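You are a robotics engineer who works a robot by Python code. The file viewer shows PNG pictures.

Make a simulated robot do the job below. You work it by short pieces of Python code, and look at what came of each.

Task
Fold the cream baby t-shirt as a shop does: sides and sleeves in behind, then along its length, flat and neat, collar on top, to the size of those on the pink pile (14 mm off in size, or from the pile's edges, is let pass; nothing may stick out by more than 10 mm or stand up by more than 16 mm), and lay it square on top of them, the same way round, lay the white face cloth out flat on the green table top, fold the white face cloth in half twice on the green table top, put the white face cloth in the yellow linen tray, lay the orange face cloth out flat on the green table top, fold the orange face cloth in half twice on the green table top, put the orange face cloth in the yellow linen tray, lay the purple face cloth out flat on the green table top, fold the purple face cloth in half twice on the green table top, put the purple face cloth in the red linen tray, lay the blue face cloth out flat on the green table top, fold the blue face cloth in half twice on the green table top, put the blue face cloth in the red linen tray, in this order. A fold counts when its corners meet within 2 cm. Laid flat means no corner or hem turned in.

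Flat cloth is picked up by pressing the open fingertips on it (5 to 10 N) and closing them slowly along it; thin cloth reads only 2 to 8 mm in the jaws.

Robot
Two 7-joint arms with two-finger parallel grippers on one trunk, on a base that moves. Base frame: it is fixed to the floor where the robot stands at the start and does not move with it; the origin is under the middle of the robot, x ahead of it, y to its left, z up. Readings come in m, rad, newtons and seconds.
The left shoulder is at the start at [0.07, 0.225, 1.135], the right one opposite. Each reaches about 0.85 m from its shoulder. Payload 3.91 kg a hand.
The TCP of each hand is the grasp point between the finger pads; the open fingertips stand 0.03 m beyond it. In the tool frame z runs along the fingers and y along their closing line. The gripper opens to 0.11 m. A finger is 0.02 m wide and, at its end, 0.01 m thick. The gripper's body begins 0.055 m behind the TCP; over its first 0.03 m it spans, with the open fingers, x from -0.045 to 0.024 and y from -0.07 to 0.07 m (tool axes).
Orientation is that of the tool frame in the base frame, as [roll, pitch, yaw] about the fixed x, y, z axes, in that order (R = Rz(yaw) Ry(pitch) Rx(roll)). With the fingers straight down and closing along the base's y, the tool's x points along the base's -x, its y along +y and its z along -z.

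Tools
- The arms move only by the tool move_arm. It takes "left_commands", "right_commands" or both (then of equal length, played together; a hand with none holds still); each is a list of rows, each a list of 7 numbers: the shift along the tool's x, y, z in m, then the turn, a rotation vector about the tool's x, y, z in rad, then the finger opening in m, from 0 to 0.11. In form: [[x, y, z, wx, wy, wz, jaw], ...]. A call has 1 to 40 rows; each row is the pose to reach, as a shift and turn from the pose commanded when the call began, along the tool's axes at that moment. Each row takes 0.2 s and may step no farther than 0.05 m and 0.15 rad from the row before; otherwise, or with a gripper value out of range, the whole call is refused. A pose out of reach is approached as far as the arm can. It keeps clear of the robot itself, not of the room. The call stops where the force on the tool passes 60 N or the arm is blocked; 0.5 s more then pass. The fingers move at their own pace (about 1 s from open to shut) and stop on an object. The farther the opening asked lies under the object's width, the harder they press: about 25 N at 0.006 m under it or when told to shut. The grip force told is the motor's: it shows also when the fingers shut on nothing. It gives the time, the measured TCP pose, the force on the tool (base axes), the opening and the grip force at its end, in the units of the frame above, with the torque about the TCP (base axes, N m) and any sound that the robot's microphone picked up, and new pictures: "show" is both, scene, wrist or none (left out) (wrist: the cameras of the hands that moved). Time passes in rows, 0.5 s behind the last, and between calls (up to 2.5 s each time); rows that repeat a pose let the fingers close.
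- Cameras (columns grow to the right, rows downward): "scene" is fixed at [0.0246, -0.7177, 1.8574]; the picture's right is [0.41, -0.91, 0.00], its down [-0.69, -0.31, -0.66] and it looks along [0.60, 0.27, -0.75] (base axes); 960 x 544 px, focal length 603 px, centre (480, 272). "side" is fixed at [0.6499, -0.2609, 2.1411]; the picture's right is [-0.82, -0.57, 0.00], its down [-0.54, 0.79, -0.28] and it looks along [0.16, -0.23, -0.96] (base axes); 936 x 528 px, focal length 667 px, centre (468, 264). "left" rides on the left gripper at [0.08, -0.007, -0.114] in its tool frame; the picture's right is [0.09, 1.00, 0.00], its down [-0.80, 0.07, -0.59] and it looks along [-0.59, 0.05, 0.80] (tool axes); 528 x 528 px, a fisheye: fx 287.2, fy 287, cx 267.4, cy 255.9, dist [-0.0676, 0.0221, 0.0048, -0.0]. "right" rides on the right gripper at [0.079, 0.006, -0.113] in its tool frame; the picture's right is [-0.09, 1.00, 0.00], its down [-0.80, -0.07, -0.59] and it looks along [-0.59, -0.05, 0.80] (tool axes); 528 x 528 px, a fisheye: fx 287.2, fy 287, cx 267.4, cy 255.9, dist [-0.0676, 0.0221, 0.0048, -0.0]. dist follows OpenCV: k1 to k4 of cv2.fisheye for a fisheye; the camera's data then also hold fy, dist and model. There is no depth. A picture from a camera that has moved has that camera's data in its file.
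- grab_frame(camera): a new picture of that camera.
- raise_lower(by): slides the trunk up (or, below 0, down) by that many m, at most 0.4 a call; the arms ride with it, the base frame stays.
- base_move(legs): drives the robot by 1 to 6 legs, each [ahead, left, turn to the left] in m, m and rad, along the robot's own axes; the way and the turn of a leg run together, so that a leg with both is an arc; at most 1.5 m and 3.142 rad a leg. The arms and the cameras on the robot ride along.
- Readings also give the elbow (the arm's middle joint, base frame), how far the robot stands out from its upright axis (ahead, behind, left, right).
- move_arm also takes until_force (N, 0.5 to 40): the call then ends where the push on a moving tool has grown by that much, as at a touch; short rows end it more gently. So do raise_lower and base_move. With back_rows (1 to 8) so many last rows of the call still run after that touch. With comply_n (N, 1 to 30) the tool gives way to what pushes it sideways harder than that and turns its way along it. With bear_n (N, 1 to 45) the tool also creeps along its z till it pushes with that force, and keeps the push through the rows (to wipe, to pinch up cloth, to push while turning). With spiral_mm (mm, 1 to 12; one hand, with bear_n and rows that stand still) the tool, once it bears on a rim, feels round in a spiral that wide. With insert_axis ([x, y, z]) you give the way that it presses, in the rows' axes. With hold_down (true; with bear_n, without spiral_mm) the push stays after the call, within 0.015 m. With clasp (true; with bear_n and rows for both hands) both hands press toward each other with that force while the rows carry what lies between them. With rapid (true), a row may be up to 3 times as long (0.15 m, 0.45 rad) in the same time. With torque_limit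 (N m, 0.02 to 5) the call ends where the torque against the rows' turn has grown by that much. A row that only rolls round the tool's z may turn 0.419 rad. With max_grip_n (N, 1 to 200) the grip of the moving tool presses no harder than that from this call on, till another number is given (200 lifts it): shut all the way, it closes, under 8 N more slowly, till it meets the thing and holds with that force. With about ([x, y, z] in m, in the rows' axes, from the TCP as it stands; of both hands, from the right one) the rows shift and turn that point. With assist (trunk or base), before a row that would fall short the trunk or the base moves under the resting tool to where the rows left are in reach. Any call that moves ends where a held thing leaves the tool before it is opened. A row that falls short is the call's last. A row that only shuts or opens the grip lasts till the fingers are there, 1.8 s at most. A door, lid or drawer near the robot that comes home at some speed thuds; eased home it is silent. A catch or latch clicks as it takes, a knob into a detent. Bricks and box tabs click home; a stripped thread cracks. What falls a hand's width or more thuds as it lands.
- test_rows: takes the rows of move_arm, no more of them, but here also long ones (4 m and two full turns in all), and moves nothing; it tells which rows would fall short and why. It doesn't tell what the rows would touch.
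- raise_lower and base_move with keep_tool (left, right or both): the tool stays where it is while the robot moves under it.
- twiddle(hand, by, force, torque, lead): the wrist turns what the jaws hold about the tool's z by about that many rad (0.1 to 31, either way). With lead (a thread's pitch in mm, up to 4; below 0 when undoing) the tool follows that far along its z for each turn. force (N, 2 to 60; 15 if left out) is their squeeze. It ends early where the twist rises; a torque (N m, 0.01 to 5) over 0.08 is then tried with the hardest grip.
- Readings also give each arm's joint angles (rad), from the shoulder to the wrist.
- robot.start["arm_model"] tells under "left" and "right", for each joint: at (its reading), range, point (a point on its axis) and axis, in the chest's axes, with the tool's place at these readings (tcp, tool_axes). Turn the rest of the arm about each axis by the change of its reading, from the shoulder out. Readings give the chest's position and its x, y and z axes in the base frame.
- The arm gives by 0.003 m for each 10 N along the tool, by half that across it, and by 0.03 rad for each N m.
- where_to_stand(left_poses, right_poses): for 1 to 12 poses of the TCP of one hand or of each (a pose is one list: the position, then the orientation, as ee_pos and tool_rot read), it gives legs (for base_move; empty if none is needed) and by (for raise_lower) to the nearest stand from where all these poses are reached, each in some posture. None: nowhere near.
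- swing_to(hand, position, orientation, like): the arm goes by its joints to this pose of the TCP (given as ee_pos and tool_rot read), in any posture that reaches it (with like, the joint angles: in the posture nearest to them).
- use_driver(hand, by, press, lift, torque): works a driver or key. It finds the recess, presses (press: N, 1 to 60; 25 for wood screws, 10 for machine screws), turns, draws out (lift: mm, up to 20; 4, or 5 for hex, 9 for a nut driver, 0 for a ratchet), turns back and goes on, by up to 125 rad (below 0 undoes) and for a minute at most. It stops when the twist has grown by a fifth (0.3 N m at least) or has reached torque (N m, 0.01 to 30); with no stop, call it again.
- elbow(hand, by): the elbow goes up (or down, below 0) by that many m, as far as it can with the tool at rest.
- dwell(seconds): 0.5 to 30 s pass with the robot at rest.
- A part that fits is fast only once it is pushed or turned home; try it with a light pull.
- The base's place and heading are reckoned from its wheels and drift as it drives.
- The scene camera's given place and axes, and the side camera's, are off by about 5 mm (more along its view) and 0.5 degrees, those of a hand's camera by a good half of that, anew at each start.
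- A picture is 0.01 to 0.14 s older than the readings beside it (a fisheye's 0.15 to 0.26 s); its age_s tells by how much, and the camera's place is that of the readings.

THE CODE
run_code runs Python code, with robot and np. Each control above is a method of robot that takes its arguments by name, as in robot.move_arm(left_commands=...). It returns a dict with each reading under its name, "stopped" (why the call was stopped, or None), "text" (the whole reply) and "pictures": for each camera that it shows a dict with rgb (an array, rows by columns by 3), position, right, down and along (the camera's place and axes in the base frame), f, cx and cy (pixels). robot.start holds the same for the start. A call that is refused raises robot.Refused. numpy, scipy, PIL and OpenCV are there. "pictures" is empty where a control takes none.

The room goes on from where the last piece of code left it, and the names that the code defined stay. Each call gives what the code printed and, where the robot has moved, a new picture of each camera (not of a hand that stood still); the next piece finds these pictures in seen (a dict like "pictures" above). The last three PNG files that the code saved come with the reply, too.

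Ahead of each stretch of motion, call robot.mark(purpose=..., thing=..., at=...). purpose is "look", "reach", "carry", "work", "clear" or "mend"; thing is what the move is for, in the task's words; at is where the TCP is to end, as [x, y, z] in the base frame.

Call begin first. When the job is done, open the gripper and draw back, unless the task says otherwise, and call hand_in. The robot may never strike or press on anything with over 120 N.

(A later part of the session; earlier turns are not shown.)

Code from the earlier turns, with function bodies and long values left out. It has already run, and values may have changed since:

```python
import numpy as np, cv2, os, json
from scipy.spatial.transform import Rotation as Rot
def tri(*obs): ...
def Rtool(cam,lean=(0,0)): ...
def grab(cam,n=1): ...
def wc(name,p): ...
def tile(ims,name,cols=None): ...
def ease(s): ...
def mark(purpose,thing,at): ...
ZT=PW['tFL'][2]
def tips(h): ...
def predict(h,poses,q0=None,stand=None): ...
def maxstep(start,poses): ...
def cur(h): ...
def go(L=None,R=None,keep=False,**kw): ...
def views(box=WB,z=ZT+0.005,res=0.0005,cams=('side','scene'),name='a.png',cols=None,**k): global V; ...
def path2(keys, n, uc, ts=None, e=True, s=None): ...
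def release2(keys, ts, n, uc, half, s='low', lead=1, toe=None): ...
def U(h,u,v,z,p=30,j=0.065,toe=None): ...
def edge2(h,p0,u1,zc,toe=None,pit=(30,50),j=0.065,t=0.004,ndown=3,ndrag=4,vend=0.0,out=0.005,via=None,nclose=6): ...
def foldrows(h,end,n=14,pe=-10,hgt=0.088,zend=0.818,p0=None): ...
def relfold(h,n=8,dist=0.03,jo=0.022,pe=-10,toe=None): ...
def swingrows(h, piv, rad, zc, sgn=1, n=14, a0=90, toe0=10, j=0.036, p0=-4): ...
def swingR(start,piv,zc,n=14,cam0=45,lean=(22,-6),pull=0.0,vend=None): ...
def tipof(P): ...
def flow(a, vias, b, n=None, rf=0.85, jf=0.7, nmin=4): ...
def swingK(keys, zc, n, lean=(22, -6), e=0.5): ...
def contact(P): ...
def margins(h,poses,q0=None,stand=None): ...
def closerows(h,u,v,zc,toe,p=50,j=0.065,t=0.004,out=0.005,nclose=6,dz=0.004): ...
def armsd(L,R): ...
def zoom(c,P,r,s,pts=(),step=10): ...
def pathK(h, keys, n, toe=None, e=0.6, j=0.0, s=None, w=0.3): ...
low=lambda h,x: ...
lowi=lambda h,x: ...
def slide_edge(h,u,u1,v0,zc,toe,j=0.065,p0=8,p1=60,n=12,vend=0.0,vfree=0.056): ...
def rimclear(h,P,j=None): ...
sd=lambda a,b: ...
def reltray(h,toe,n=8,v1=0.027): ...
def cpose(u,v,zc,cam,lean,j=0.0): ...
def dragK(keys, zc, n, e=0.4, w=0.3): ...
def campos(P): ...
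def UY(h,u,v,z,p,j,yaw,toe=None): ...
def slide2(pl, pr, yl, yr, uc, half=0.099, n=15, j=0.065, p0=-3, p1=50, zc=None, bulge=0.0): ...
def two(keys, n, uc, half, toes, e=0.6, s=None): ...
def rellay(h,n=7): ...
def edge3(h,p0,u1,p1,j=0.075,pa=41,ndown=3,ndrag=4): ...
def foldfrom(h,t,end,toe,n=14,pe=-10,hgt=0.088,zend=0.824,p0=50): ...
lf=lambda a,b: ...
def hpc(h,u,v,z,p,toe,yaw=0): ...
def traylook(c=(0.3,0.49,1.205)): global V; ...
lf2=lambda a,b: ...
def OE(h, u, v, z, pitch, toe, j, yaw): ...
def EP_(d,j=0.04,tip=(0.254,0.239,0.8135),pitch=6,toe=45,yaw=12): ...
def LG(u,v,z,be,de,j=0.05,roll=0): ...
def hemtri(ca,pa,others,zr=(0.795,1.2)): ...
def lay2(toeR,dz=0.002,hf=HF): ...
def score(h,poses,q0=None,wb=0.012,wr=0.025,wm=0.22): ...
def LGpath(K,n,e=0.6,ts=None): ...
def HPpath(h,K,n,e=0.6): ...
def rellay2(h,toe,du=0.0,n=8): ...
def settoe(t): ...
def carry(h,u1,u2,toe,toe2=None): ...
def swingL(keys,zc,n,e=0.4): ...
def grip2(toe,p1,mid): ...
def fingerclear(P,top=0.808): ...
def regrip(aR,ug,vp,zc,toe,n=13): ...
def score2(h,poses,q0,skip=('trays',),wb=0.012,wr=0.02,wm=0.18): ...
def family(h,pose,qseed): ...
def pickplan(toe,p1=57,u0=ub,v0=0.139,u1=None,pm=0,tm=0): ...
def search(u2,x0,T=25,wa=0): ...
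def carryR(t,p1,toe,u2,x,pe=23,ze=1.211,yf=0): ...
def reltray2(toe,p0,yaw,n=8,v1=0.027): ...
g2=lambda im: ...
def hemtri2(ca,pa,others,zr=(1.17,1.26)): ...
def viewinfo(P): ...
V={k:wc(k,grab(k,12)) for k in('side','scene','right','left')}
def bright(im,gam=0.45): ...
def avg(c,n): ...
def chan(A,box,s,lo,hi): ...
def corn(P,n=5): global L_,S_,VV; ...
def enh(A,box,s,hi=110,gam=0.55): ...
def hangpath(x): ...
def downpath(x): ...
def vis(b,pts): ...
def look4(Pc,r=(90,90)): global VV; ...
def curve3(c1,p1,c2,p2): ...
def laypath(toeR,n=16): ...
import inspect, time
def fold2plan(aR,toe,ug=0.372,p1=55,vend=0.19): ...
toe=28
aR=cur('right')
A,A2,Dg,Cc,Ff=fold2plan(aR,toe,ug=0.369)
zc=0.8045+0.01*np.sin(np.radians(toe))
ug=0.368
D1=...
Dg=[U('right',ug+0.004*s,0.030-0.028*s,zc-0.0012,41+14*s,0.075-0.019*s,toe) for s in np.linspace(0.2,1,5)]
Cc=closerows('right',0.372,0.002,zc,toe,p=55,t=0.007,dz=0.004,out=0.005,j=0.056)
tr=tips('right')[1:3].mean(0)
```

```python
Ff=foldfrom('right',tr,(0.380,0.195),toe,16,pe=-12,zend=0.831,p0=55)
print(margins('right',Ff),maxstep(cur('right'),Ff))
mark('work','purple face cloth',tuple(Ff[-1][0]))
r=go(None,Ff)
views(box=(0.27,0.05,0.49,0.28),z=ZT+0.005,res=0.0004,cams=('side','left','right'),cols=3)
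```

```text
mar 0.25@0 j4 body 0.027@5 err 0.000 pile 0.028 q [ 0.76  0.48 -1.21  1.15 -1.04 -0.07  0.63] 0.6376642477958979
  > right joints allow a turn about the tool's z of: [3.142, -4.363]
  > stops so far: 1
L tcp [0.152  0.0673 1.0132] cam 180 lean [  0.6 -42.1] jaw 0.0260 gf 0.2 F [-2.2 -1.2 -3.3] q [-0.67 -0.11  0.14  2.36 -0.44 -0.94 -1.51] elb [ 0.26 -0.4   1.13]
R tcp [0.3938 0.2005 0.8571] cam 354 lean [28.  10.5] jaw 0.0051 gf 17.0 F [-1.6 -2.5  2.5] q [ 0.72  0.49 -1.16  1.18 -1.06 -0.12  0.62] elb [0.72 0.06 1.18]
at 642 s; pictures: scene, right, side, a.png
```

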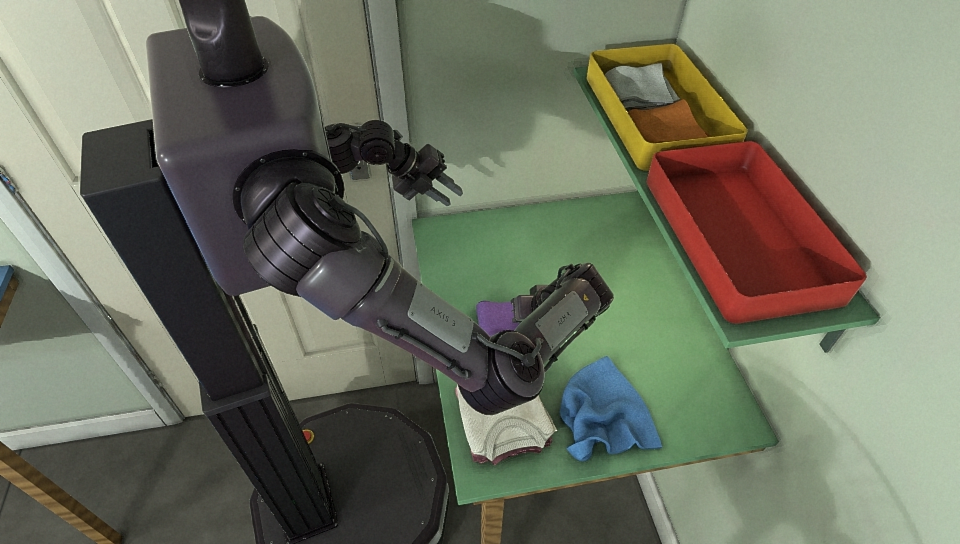

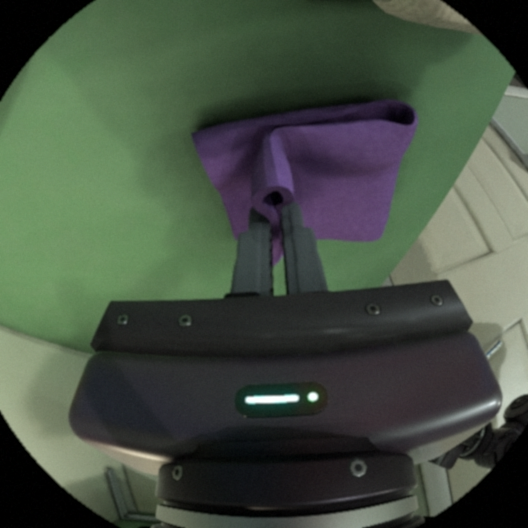

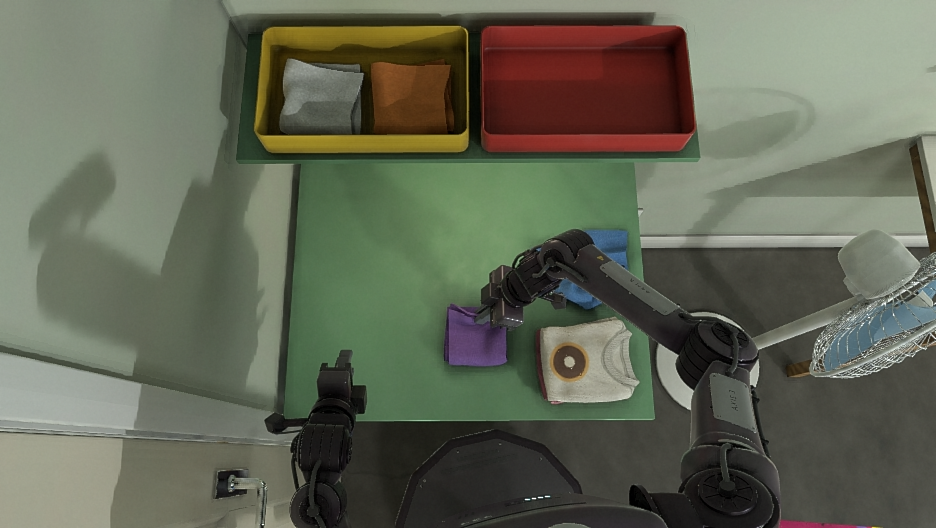

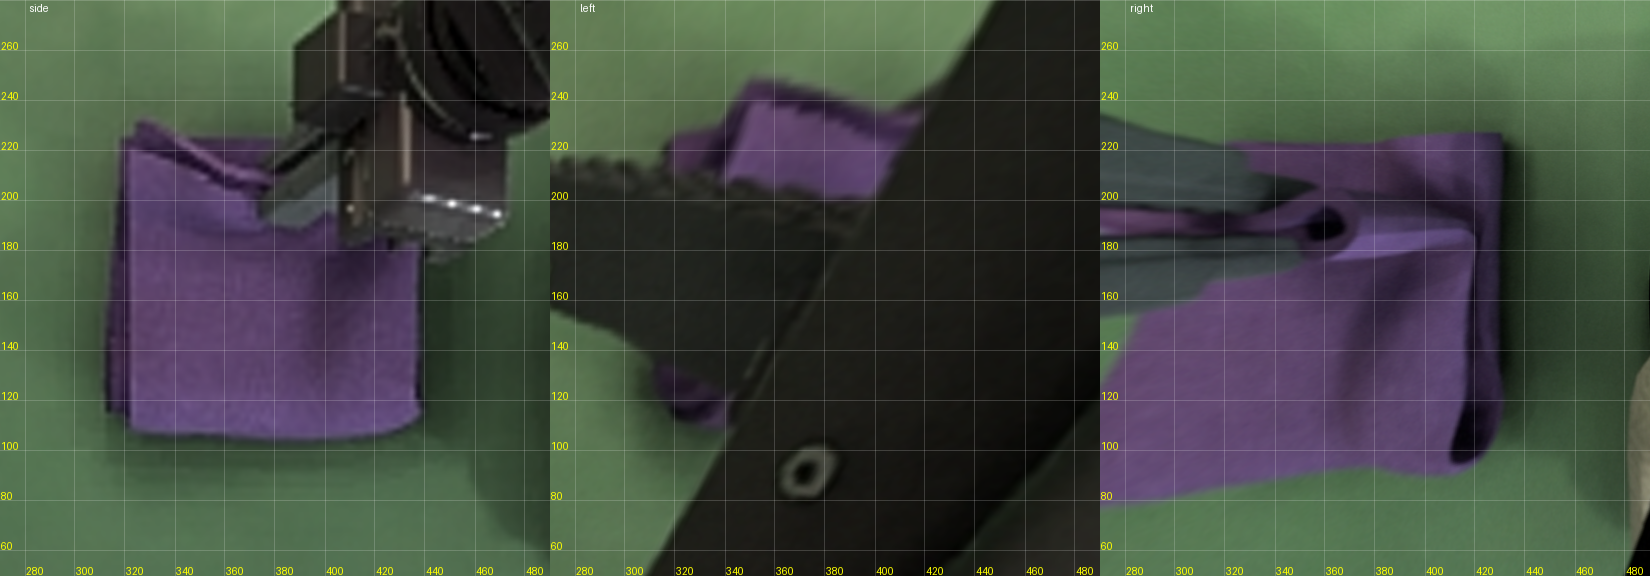

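```python
RR=relfold('right',dist=0.034,jo=0.022,pe=-12,toe=toe)
print(margins('right',RR))
mark('clear','purple face cloth',tuple(RR[-1][0]))
r=go(None,RR)
views(box=(0.28,0.08,0.47,0.27),z=ZT+0.008,res=0.0004,cams=('side','scene','left','right'),cols=4)
```

```text
mar 0.32@7 j4 body 0.053@5 err 0.000 shelf 0.047 pile 0.027 q [ 0.83  0.45 -1.15  1.07 -1.15 -0.06  0.61]
  > right joints allow a turn about the tool's z of: [2.793, -4.538]
  > stops so far: 1
L tcp [0.1523 0.0671 1.0133] cam 180 lean [  0.6 -42.1] jaw 0.0260 gf 0.0 F [-1.7 -2.  -3.2] q [-0.67 -0.11  0.14  2.36 -0.44 -0.94 -1.51] elb [ 0.26 -0.4   1.13]
R tcp [0.3953 0.2401 0.8891] cam 354 lean [28.1 10.5] jaw 0.0262 gf 0.1 F [-0.9 -1.8  0.9] q [ 0.82  0.46 -1.14  1.09 -1.15 -0.08  0.62] elb [0.7  0.08 1.2 ]
at 644 s; pictures: scene, right, side, a.png
```

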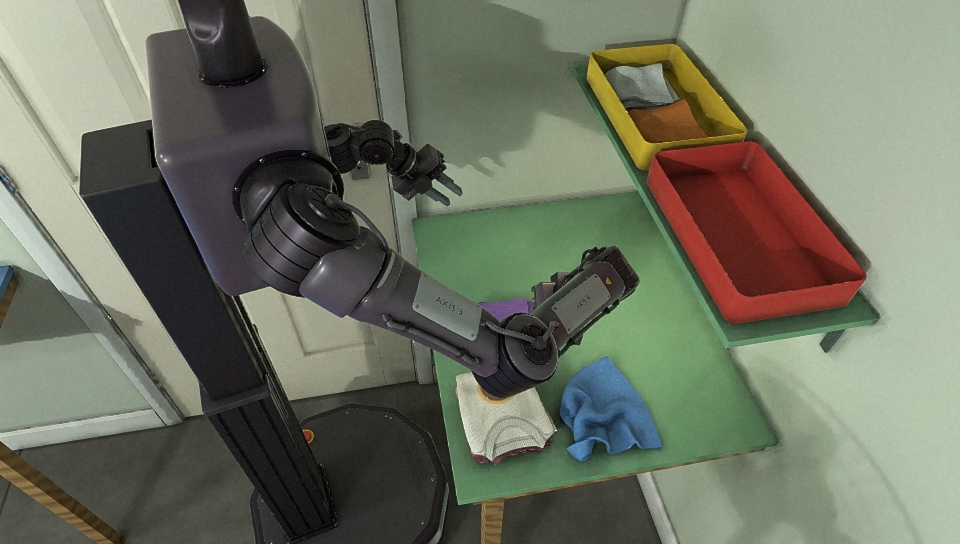

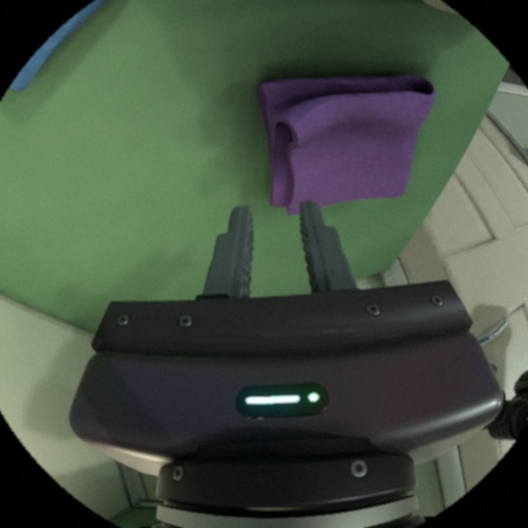

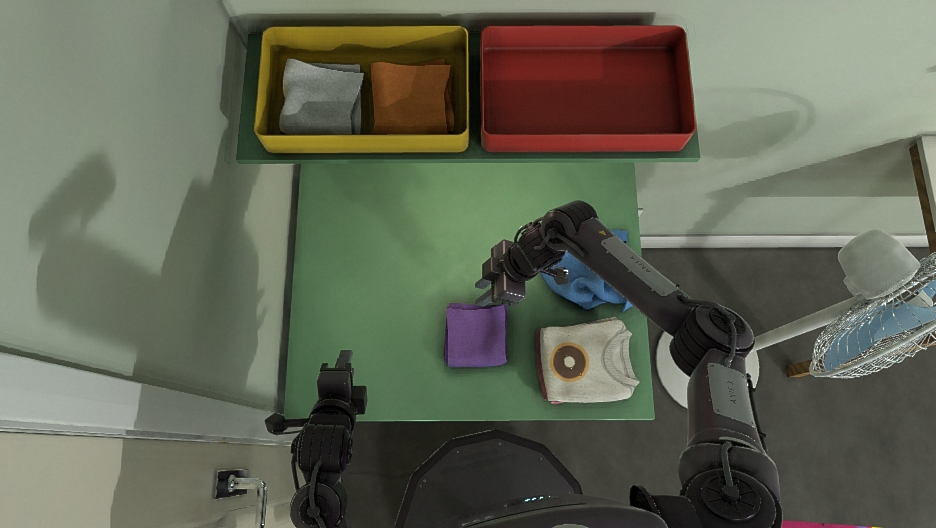

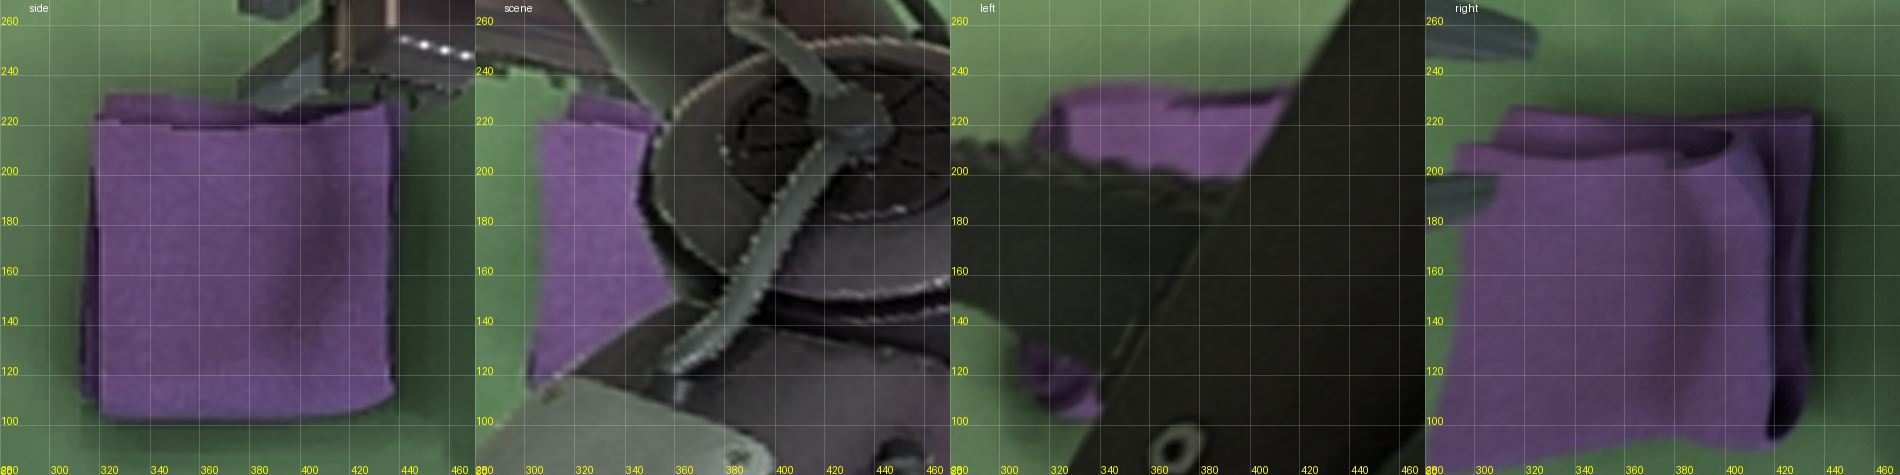

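```python
VV=corn((0.322,0.226,0.807))
```

```text
at 644 s; pictures: b.png
```

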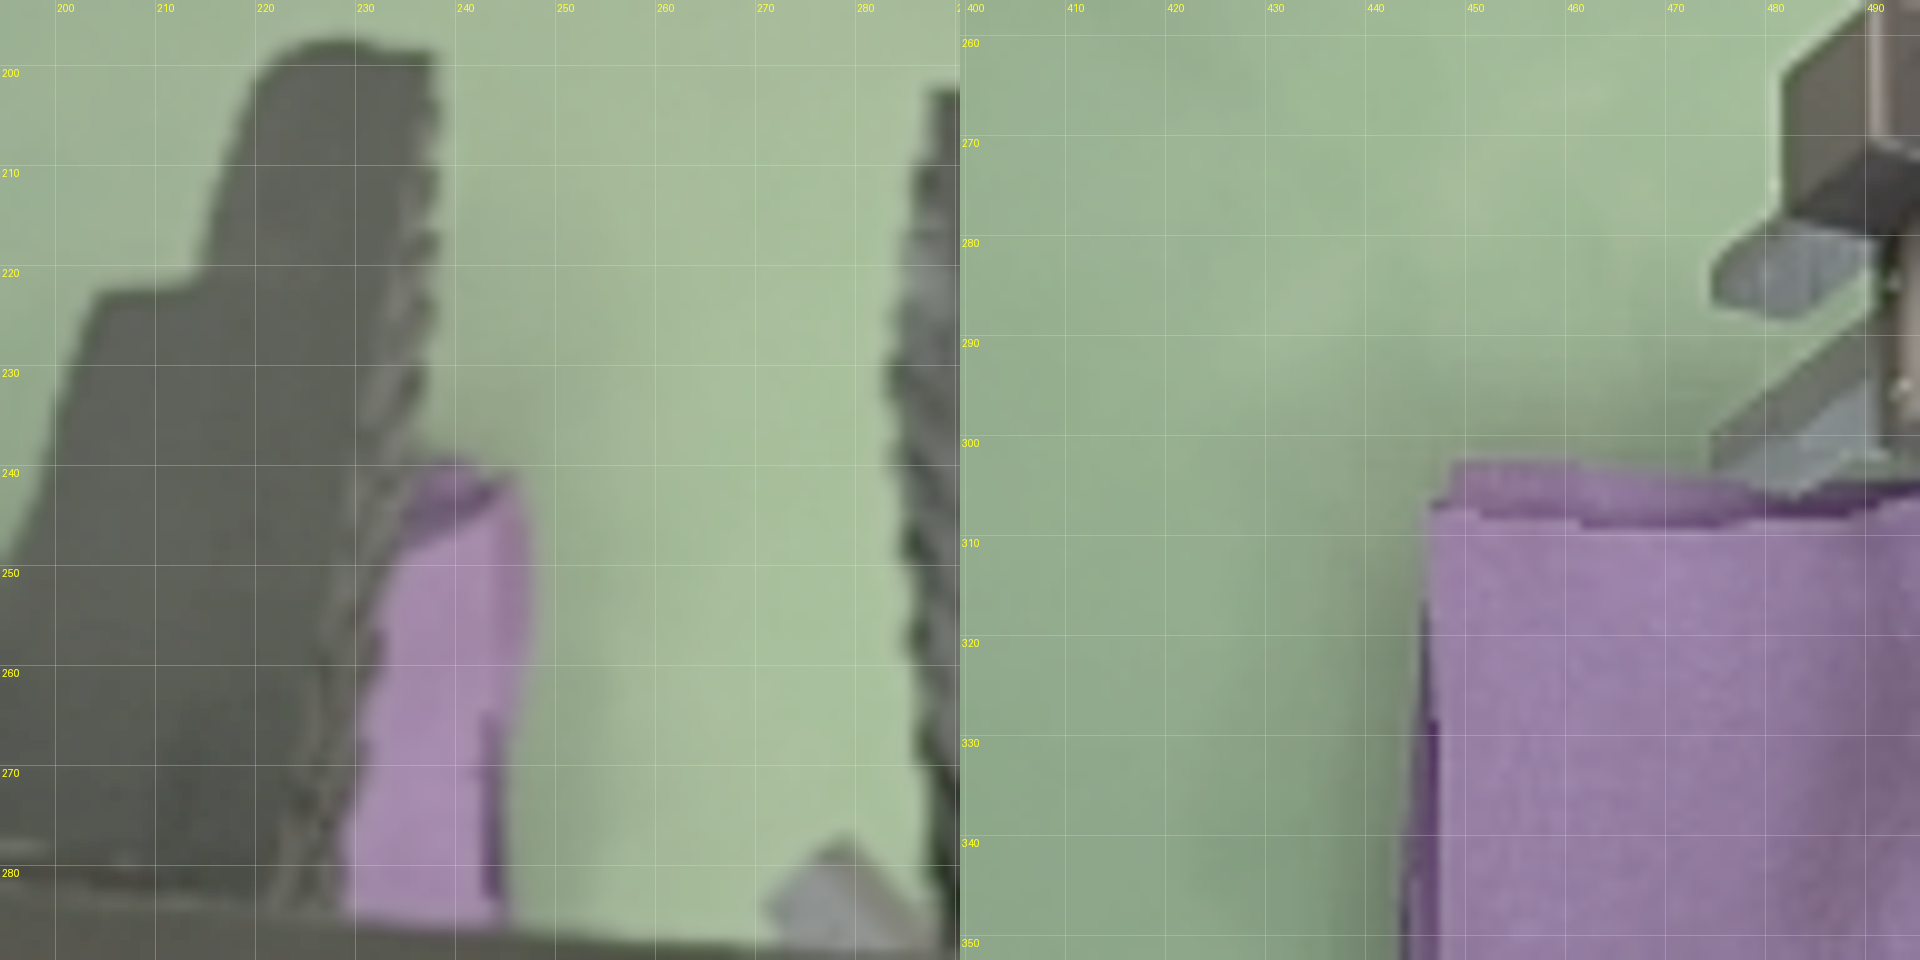

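```python
P0=(0.322,0.226,0.807)
tile([bright(zoom(VV['right'],P0,48,10),0.55),bright(zoom(VV['scene'],P0,32,15),0.6)],'b.png',2)
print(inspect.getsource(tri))
```

```text
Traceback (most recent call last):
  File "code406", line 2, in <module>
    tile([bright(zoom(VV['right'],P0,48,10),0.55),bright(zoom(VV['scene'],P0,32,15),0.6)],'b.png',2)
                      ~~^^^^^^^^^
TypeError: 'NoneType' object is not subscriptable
at 644 s; pictures: none, as the robot has not moved
```

```python
VV={c:wc(c,grab(c,4)) for c in('side','scene','left','right')}
tile([bright(zoom(VV['right'],P0,48,10),0.55),bright(zoom(VV['scene'],P0,32,15),0.6)],'b.png',2)
```

```text
at 644 s; pictures: b.png
```

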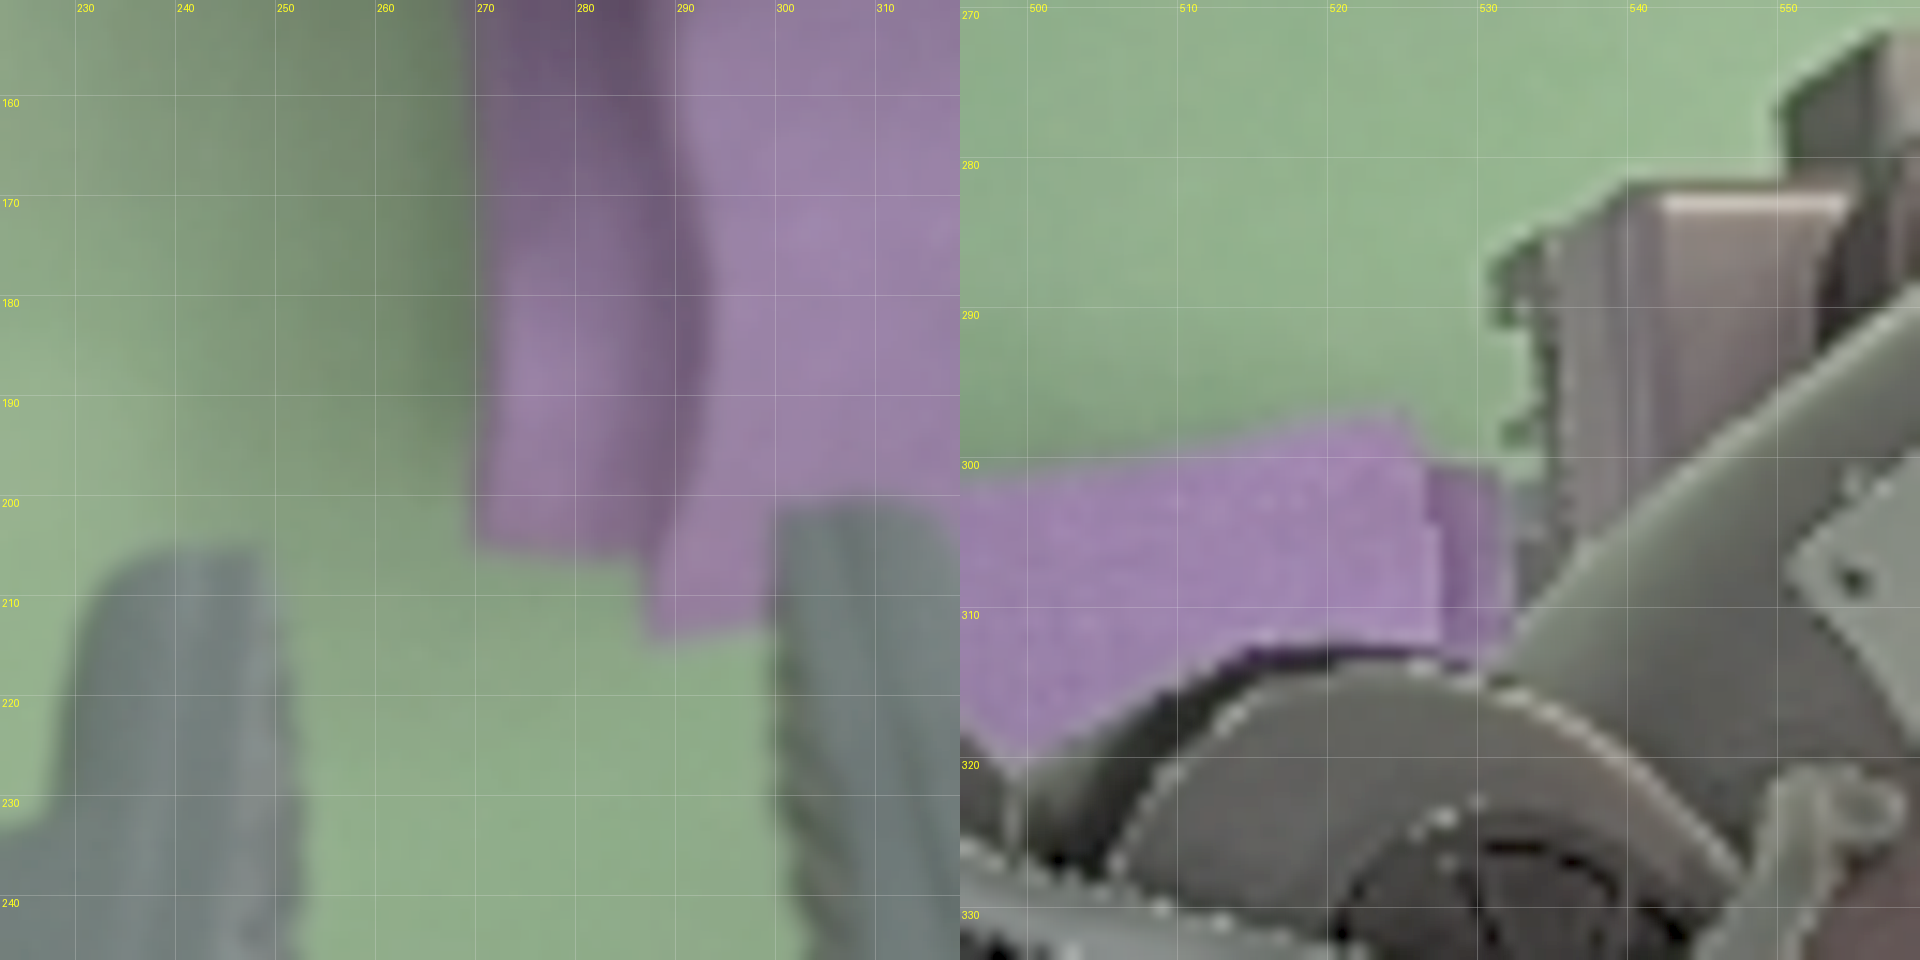

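```python
print(tri((VV['right'],(287,215)),(VV['scene'],(525,296.3)),(VV['side'],(446.2,307)),(VV['left'],(243.5,243))))
print(tri((VV['right'],(269.5,205)),(VV['scene'],(531.5,300.7)),(VV['side'],(448.8,302.5)),(VV['left'],(246,240.5))))
```

```text
(array([0.3152, 0.218 , 0.8203]), [np.float64(0.001919054303302953), np.float64(0.0007797296879602104), np.float64(0.0033342453518974725), np.float64(0.0024862232070191567)])
(array([0.3208, 0.2307, 0.8098]), [np.float64(0.00251589242017016), np.float64(0.001374871345991117), np.float64(0.0021206853333781465), np.float64(0.00205026212164059)])
at 644 s; pictures: none, as the robot has not moved
```

```python
def spinplan(C0,C1,off,zc,j=0.05,a0=-90,da=180,n=27,l0=(0,0),l1=(0,0),tl=0):
    o=[]
    for i in range(n+1):
        t=i/n;s=0.45*ease(t)+0.55*t;r_=min(1,t/0.93);r_=0.3*ease(r_)+0.7*r_;th=np.radians(da*r_)
        c=np.array(C0)+(np.array(C1)-C0)*s**1.3;p=c+np.array([[np.cos(th),-np.sin(th)],[np.sin(th),np.cos(th)]])@np.array(off)
        R=Rtool(a0+da*r_)@Rot.from_euler('y',np.radians(tl*np.cos(th))).as_matrix()
        o.append((np.r_[p,zc+0.01*abs(R[2,0])]-R[:,2]*0.03,R,j))
    return o
for tl in (0,10,-10):
    SP=spinplan((0.378,0.166),(0.366,0.068),(-0.010,0.032),0.8085,tl=tl)
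    hb=(SP[0][0]+[0,0,0.022],SP[0][1],0.05)
    AP=flow(cur('right'),[(0.374,0.225,0.868)],hb)
    DP=[(SP[0][0]+[0,0,dz],SP[0][1],0.05) for dz in (0.012,0.005,0.0)]
    print(tl,len(AP),maxstep(SP[0],SP[1:]),margins('right',AP+DP),'\n   ',margins('right',AP+DP+SP[1:]))
    qE=predict('right',AP+DP+SP[1:])[0][-1]
    for toe_ in (20,25,28):
        zc=0.8095+0.01*np.sin(np.radians(toe_))
        Aa,Aa2=regrip(SP[-1],0.366,0.03,zc,toe_)
        Dg=[U('right',0.366,0.030-0.028*s,zc-0.0012,41+14*s,0.075-0.019*s,toe_) for s in np.linspace(0.2,1,5)]
        print('      ',toe_,margins('right',Aa+Dg,qE))
```

```text
0 16 1.0274953150753385 mar 0.13@12 j4 body 0.039@18 err 0.000  q [ 0.69  0.16 -1.04  1.   -1.21 -0.85  2.21] 
    mar 0.13@12 j4 body 0.038@24 err 0.000  q [ 1.    0.24 -1.9   1.56 -1.08 -0.54 -0.09]
       20 mar 0.00@18 j4 body 0.033@6 err 0.003  q [ 0.27  0.18 -2.24  1.23  1.47 -0.8  -0.53]
       25 mar 0.01@19 j4 body 0.034@6 err 0.000  q [ 0.35  0.19 -2.37  1.26  1.45 -0.8  -0.42]
       28 mar 0.06@19 j4 body 0.035@6 err 0.000  q [ 0.34  0.24 -2.33  1.29  1.41 -0.7  -0.41]
10 16 1.042973490210981 mar 0.06@12 j4 body 0.032@18 err 0.000 shelf 0.050 q [ 0.84  0.06 -1.1   0.69 -1.32 -0.62  2.19] 
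    mar 0.06@12 j4 body 0.029@23 err 0.000 shelf 0.050 q [ 1.02  0.25 -1.87  1.47 -1.1  -0.31 -0.17]
       20 mar 0.00@18 j4 body 0.033@7 err 0.000  q [ 0.27  0.18 -2.24  1.23  1.47 -0.8  -0.53]
       25 mar 0.06@19 j4 body 0.036@7 err 0.000  q [ 0.28  0.24 -2.24  1.28  1.41 -0.69 -0.48]
       28 mar 0.12@19 j4 body 0.039@7 err 0.000  q [ 0.26  0.29 -2.18  1.31  1.35 -0.59 -0.48]
-10 16 1.042973490210981 mar 0.31@12 j4 body 0.043@13 err 0.000  q [ 0.56  0.24 -1.03  1.22 -1.01 -1.04  2.11] 
    mar 0.20@35 j4 body 0.037@35 err 0.000  q [ 0.99  0.21 -1.96  1.62 -1.08 -0.76  0.02]
       20 mar 0.00@8 j2 body 0.033@6 err 0.013  q [ 0.44  0.05 -2.56  1.2   1.47 -1.09 -0.32]
       25 mar 0.00@19 j4 body 0.033@6 err 0.001  q [ 0.37  0.17 -2.41  1.25  1.47 -0.84 -0.41]
       28 mar 0.00@19 j4 body 0.034@6 err 0.000  q [ 0.42  0.17 -2.49  1.26  1.46 -0.84 -0.34]
at 644 s; pictures: none, as the robot has not moved
```

```python
res=[]
for tl in (0,5,-5):
    SP=spinplan((0.378,0.166),(0.366,0.068),(-0.010,0.032),0.8085,tl=tl,n=28)
    hb=(SP[0][0]+[0,0,0.022],SP[0][1],0.05)
    AP=flow(cur('right'),[(0.374,0.225,0.868)],hb)
    DP=[(SP[0][0]+[0,0,dz],SP[0][1],0.05) for dz in (0.012,0.005,0.0)]
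    qE=predict('right',AP+DP+SP[1:])[0][-1]
    for toe_ in (25,28):
      for p1 in (46,50,55):
        zc=0.8095+0.01*np.sin(np.radians(toe_))
        Aa,Aa2=regrip(SP[-1],0.366,0.03,zc,toe_)
        Dg=[U('right',0.366,0.030-0.028*s,zc-0.0012,41+(p1-41)*s,0.075-0.019*s,toe_) for s in np.linspace(0.2,1,5)]
        Cc=closerows('right',0.366,0.002,zc,toe_,p=p1,t=0.012,dz=0.003,out=0.003,j=0.056)
        q2=predict('right',Aa+Dg+Cc,qE)[0][-1]
        CA,CB=carryR(tipof(Cc[-1]),p1,toe_,0.468,np.array([47,22,25,0.395,0.24,54,15,13,0.48,0.305]))
        print(tl,toe_,p1,margins('right',Aa+Dg+Cc,qE)[:28],'|',margins('right',CA+CB,q2))
```

```text
0 25 46 mar 0.12@26 j4 body 0.034@6  | mar 0.11@5 j2 body 0.019@5 err 0.000 shelf 0.027 trays -0.020 fan 0.029 q [ 2.08  0.65 -2.21  1.35 -0.71  0.4   1.02]
0 25 50 mar 0.05@26 j4 body 0.034@6  | mar 0.04@6 j2 body 0.022@5 err 0.000 shelf 0.027 trays -0.020 fan 0.039 q [ 2.23  0.55 -2.51  1.39 -0.45  0.49  1.22]
0 25 55 mar 0.01@25 j4 body 0.034@6  | mar 0.00@5 j2 body 0.026@5 err 0.001 shelf 0.027 trays -0.020 fan 0.043 q [ 2.25  0.53 -2.56  1.4  -0.39  0.5   1.26]
0 28 46 mar 0.18@24 j4 body 0.035@6  | mar 0.18@16 j3 body 0.020@5 err 0.000 shelf 0.026 trays -0.020 fan 0.024 q [ 1.91  0.74 -1.92  1.32 -0.88  0.33  0.85]
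0 28 50 mar 0.11@29 j4 body 0.035@6  | mar 0.11@0 j4 body 0.023@5 err 0.000 shelf 0.026 trays -0.020 fan 0.027 q [ 2.02  0.7  -2.12  1.35 -0.74  0.4   0.96]
0 28 55 mar 0.05@25 j4 body 0.035@6  | mar 0.04@6 j2 body 0.027@5 err 0.000 shelf 0.026 trays -0.020 fan 0.039 q [ 2.21  0.59 -2.5   1.39 -0.41  0.5   1.2 ]
5 25 46 mar 0.15@27 j4 body 0.036@6  | mar 0.16@0 j4 body 0.016@5 err 0.000 shelf 0.027 trays -0.020 fan 0.024 q [ 1.91  0.71 -1.9   1.31 -0.93  0.29  0.85]
5 25 50 mar 0.07@28 j4 body 0.036@6  | mar 0.07@2 j4 body 0.021@5 err 0.000 shelf 0.027 trays -0.020 fan 0.031 q [ 2.13  0.63 -2.29  1.37 -0.65  0.43  1.07]
5 25 55 mar 0.03@25 j4 body 0.036@6  | mar 0.00@6 j2 body 0.026@5 err 0.000 shelf 0.027 trays -0.020 fan 0.043 q [ 2.25  0.53 -2.56  1.4  -0.39  0.5   1.25]
5 28 46 mar 0.22@24 j4 body 0.038@6  | mar 0.18@16 j3 body 0.017@5 err 0.000 shelf 0.026 trays -0.020 fan 0.024 q [ 1.77  0.75 -1.67  1.28 -1.02  0.23  0.74]
5 28 50 mar 0.14@25 j4 body 0.038@6  | mar 0.15@0 j4 body 0.021@5 err 0.000 shelf 0.026 trays -0.020 fan 0.024 q [ 1.84  0.75 -1.8   1.3  -0.95  0.28  0.8 ]
5 28 55 mar 0.08@25 j4 body 0.038@6  | mar 0.08@0 j4 body 0.026@5 err 0.000 shelf 0.026 trays -0.020 fan 0.028 q [ 2.04  0.7  -2.15  1.35 -0.71  0.41  0.97]
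-5 25 46 mar 0.07@19 j2 body 0.033@6  | mar 0.06@5 j2 body 0.020@5 err 0.000 shelf 0.027 trays -0.020 fan 0.036 q [ 2.2   0.58 -2.45  1.39 -0.51  0.47  1.17]
-5 25 50 mar 0.02@29 j4 body 0.033@6  | mar 0.01@6 j2 body 0.023@5 err 0.000 shelf 0.027 trays -0.020 fan 0.042 q [ 2.25  0.53 -2.55  1.4  -0.4   0.5   1.25]
-5 25 55 mar 0.00@19 j4 body 0.033@6  | mar 0.00@5 j2 body 0.026@5 err 0.007 shelf 0.027 trays -0.020 fan 0.043 q [ 2.25  0.53 -2.56  1.4  -0.39  0.5   1.26]
-5 28 46 mar 0.12@19 j2 body 0.034@6  | mar 0.11@5 j2 body 0.022@5 err 0.000 shelf 0.026 trays -0.020 fan 0.031 q [ 2.1   0.67 -2.26  1.37 -0.63  0.44  1.04]
-5 28 50 mar 0.07@26 j4 body 0.034@6  | mar 0.07@6 j2 body 0.024@5 err 0.000 shelf 0.026 trays -0.020 fan 0.037 q [ 2.19  0.61 -2.44  1.39 -0.46  0.49  1.16]
-5 28 55 mar 0.02@25 j4 body 0.034@6  | mar 0.01@6 j2 body 0.028@5 err 0.000 shelf 0.026 trays -0.020 fan 0.043 q [ 2.24  0.57 -2.55  1.4  -0.35  0.51  1.24]
at 644 s; pictures: none, as the robot has not moved
```

```python
SP=spinplan((0.378,0.166),(0.366,0.068),(-0.010,0.032),0.8085,tl=0,n=28)
hb=(SP[0][0]+[0,0,0.026],SP[0][1],0.05)
AP=flow(cur('right'),[(0.374,0.222,0.870)],hb)
DP=[(SP[0][0]+[0,0,dz],SP[0][1],0.05) for dz in (0.015,0.007,0.002,0.0)]
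AP=[(p,R,min(0.05,j+0.006)) for p,R,j in AP]
print(margins('right',AP+DP+SP[1:]),min(low(P) if False else tipof(P)[2] for P in AP))
mark('reach','purple face cloth',tuple(SP[0][0]))
r=go(None,AP+DP,keep=True)
print(tips('right'))
views(box=(0.28,0.08,0.47,0.27),z=ZT+0.008,res=0.0004,cams=('side','left','right'),cols=3)
```

```text
mar 0.12@12 j4 body 0.038@26 err 0.000  q [ 1.01  0.24 -1.91  1.56 -1.08 -0.54 -0.08] 0.8345
  > right joints allow a turn about the tool's z of: [2.618, -6.109]
  > stops so far: 1
L tcp [0.1522 0.0663 1.0136] cam 180 lean [  0.6 -42.2] jaw 0.0260 gf 0.1 F [-1.2 -1.1 -3.3] q [-0.66 -0.11  0.14  2.36 -0.44 -0.94 -1.5 ] elb [ 0.26 -0.4   1.13]
R tcp [0.3671 0.198  0.8427] cam 270 lean [0.2 0. ] jaw 0.0502 gf 0.0 F [ 1.  -2.9 12.4] q [ 0.7   0.17 -1.03  1.02 -1.24 -0.86  2.23] elb [0.62 0.05 1.16]
[[0.4016 0.198  0.8085]
 [0.3931 0.198  0.8085]
 [0.3429 0.198  0.8085]
 [0.3344 0.198  0.8085]]
at 648 s; pictures: scene, right, side, a.png
```

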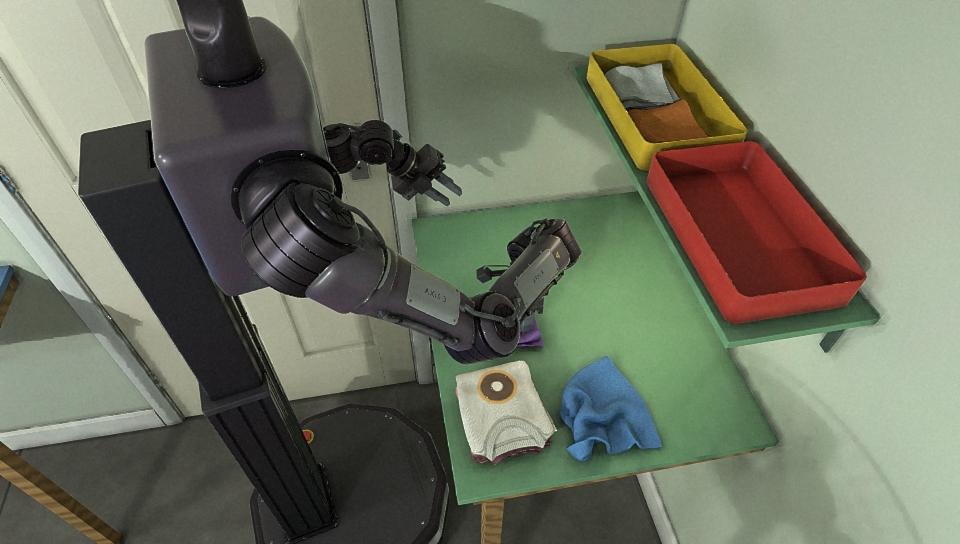

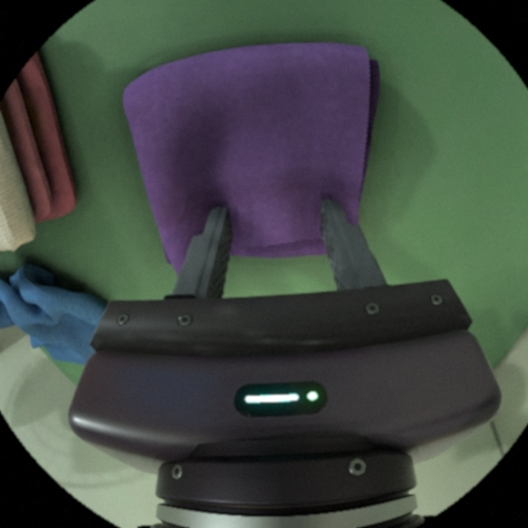

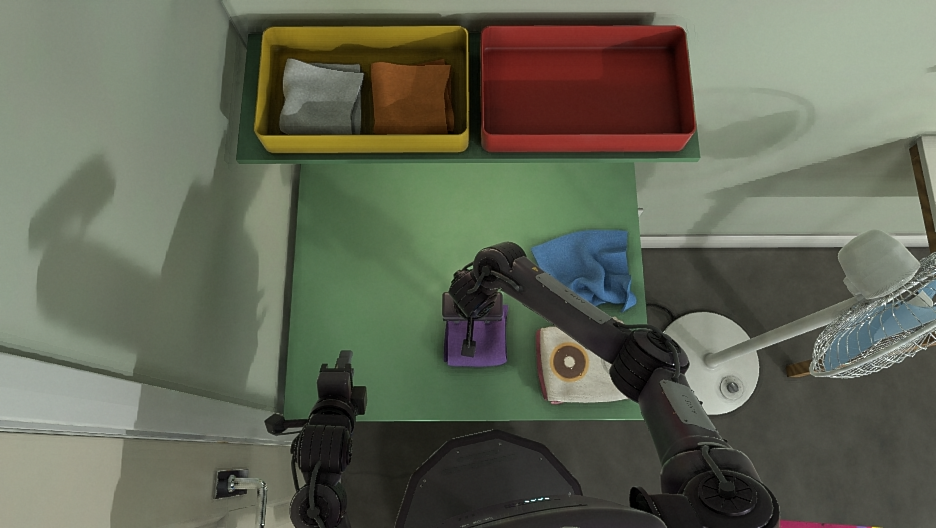

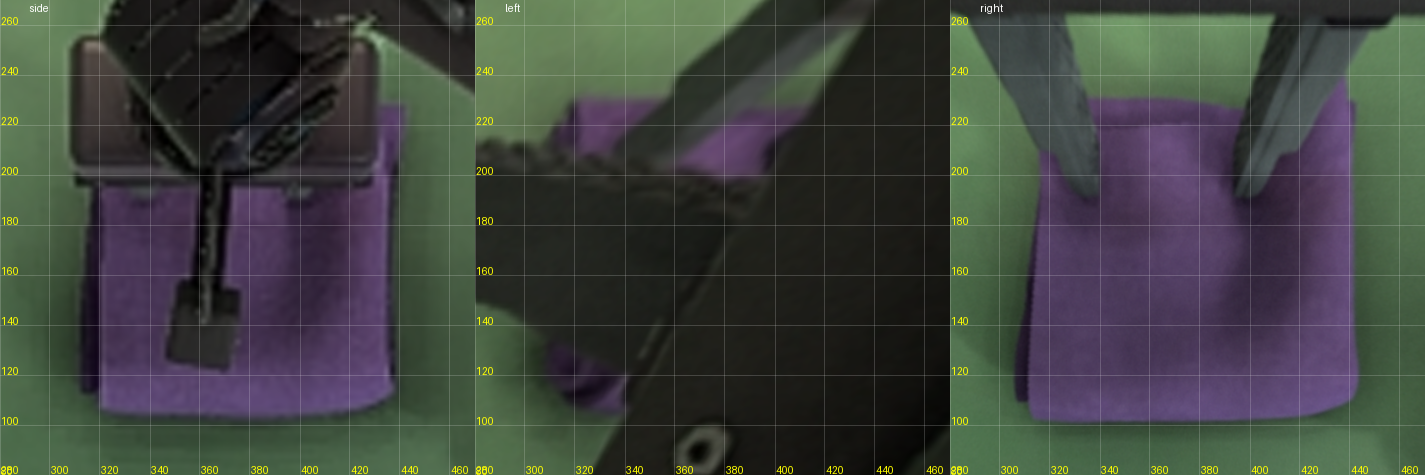

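```python
SP=spinplan((0.378,0.166),(0.366,0.068),(-0.010,0.032),0.8110,tl=0,n=28)
im0=V['right']['rgb'].copy()
mark('work','purple face cloth',tuple(SP[-1][0]))
r=go(None,SP[1:10],keep=True)
views(box=(0.26,0.04,0.49,0.27),z=ZT+0.008,res=0.0004,cams=('side','left','right'),cols=3)
```

```text
> right joints allow a turn about the tool's z of: [3.665, -5.236]
  > stops so far: 1
L tcp [0.1517 0.0668 1.0132] cam 180 lean [  0.5 -42.2] jaw 0.0260 gf 0.0 F [-1.3 -1.2 -2.9] q [-0.67 -0.11  0.14  2.36 -0.44 -0.94 -1.51] elb [ 0.26 -0.4   1.13]
R tcp [0.3417 0.1561 0.8436] cam 328 lean [0.1 0. ] jaw 0.0502 gf 0.1 F [1.3 3.1 6.8] q [ 0.8   0.16 -1.32  1.11 -1.24 -0.7   1.49] elb [0.62 0.07 1.18]
at 650 s; pictures: scene, right, side, a.png
```

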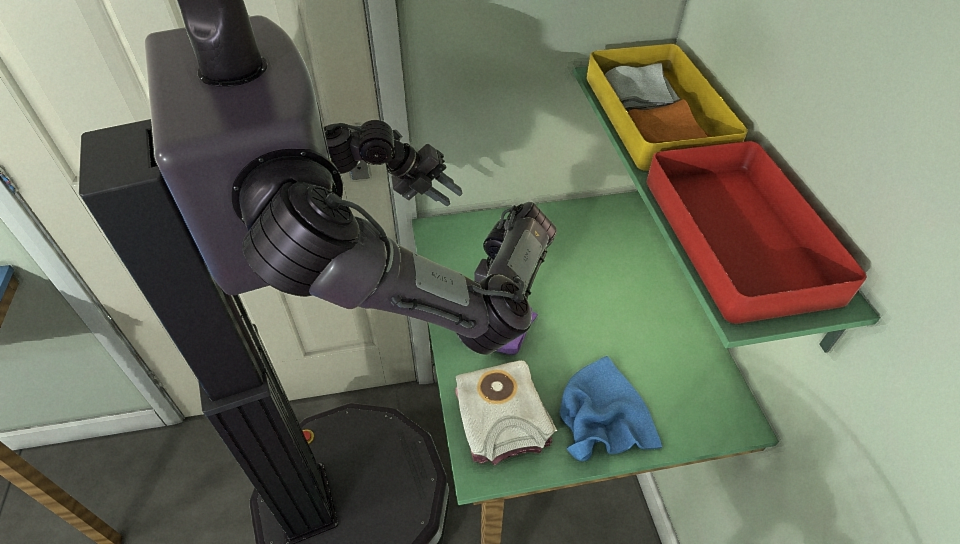

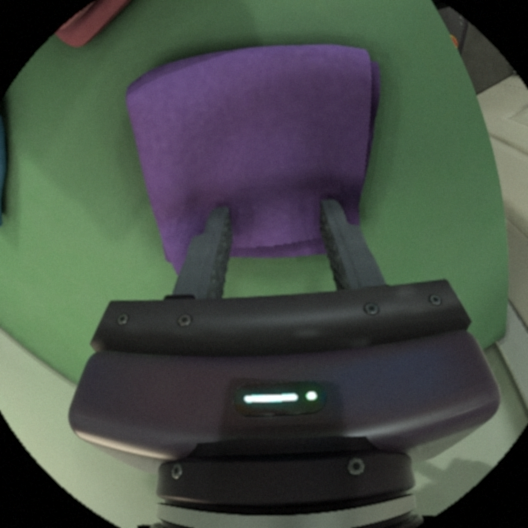

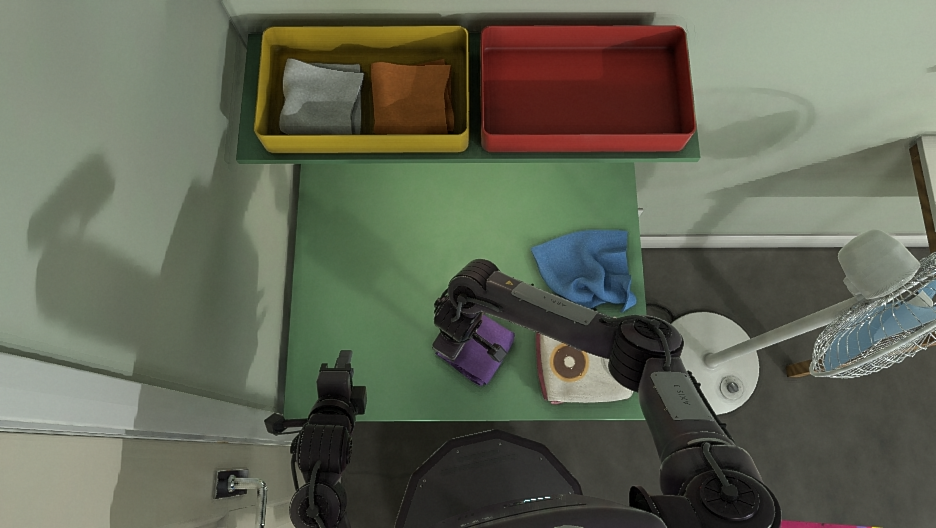

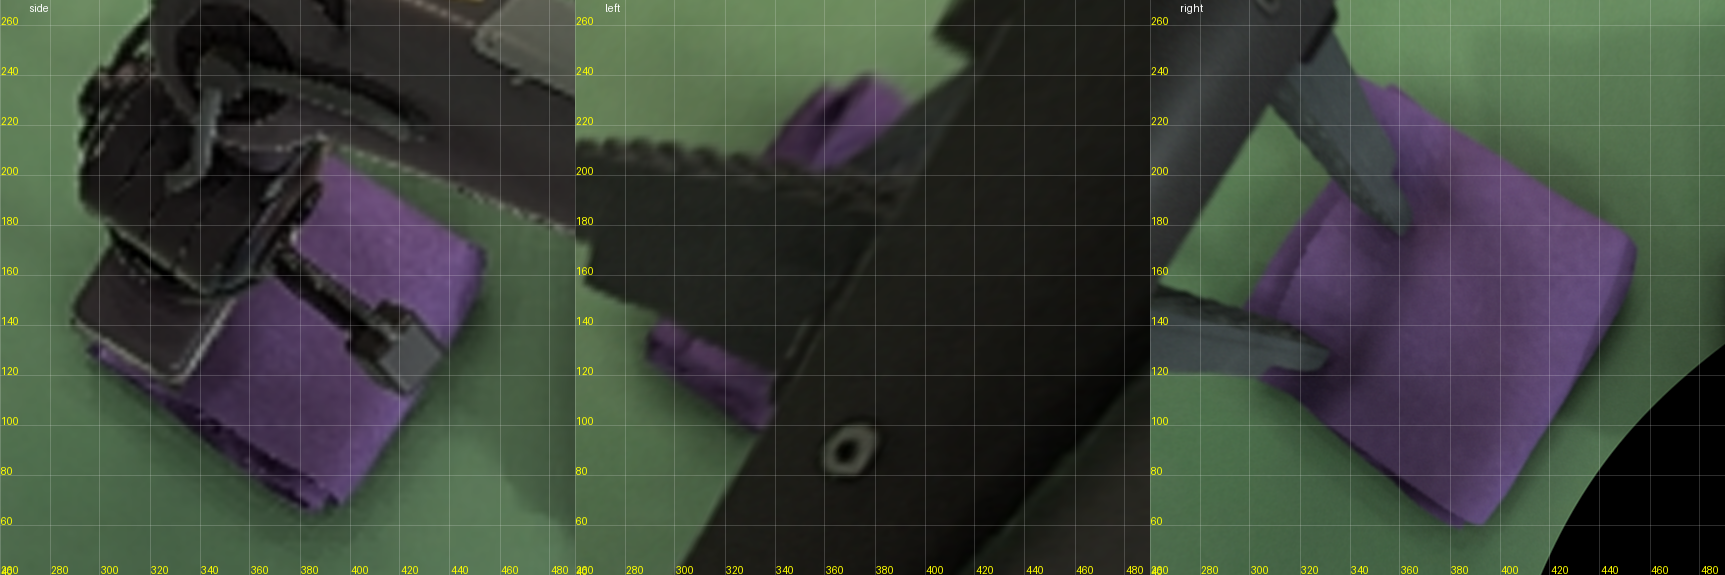

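```python
r=go(None,SP[10:],keep=True)
views(box=(0.27,-0.04,0.47,0.16),z=ZT+0.008,res=0.0004,cams=('side','scene','left','right'),cols=4)
```

```text
> right joints allow a turn about the tool's z of: [6.283, -3.316]
  > stops so far: 1
L tcp [0.1518 0.0671 1.0133] cam 180 lean [  0.5 -42.2] jaw 0.0260 gf 0.1 F [-2.  -0.9 -3.3] q [-0.66 -0.11  0.14  2.36 -0.44 -0.94 -1.51] elb [ 0.26 -0.4   1.13]
R tcp [0.3745 0.0371 0.8436] cam 90 lean [ 0.2 -0.1] jaw 0.0500 gf 0.1 F [0.6 5.6 8.5] q [ 1.    0.25 -1.88  1.58 -1.11 -0.56 -0.07] elb [0.64 0.11 1.22]
at 655 s; pictures: scene, right, side, a.png
```

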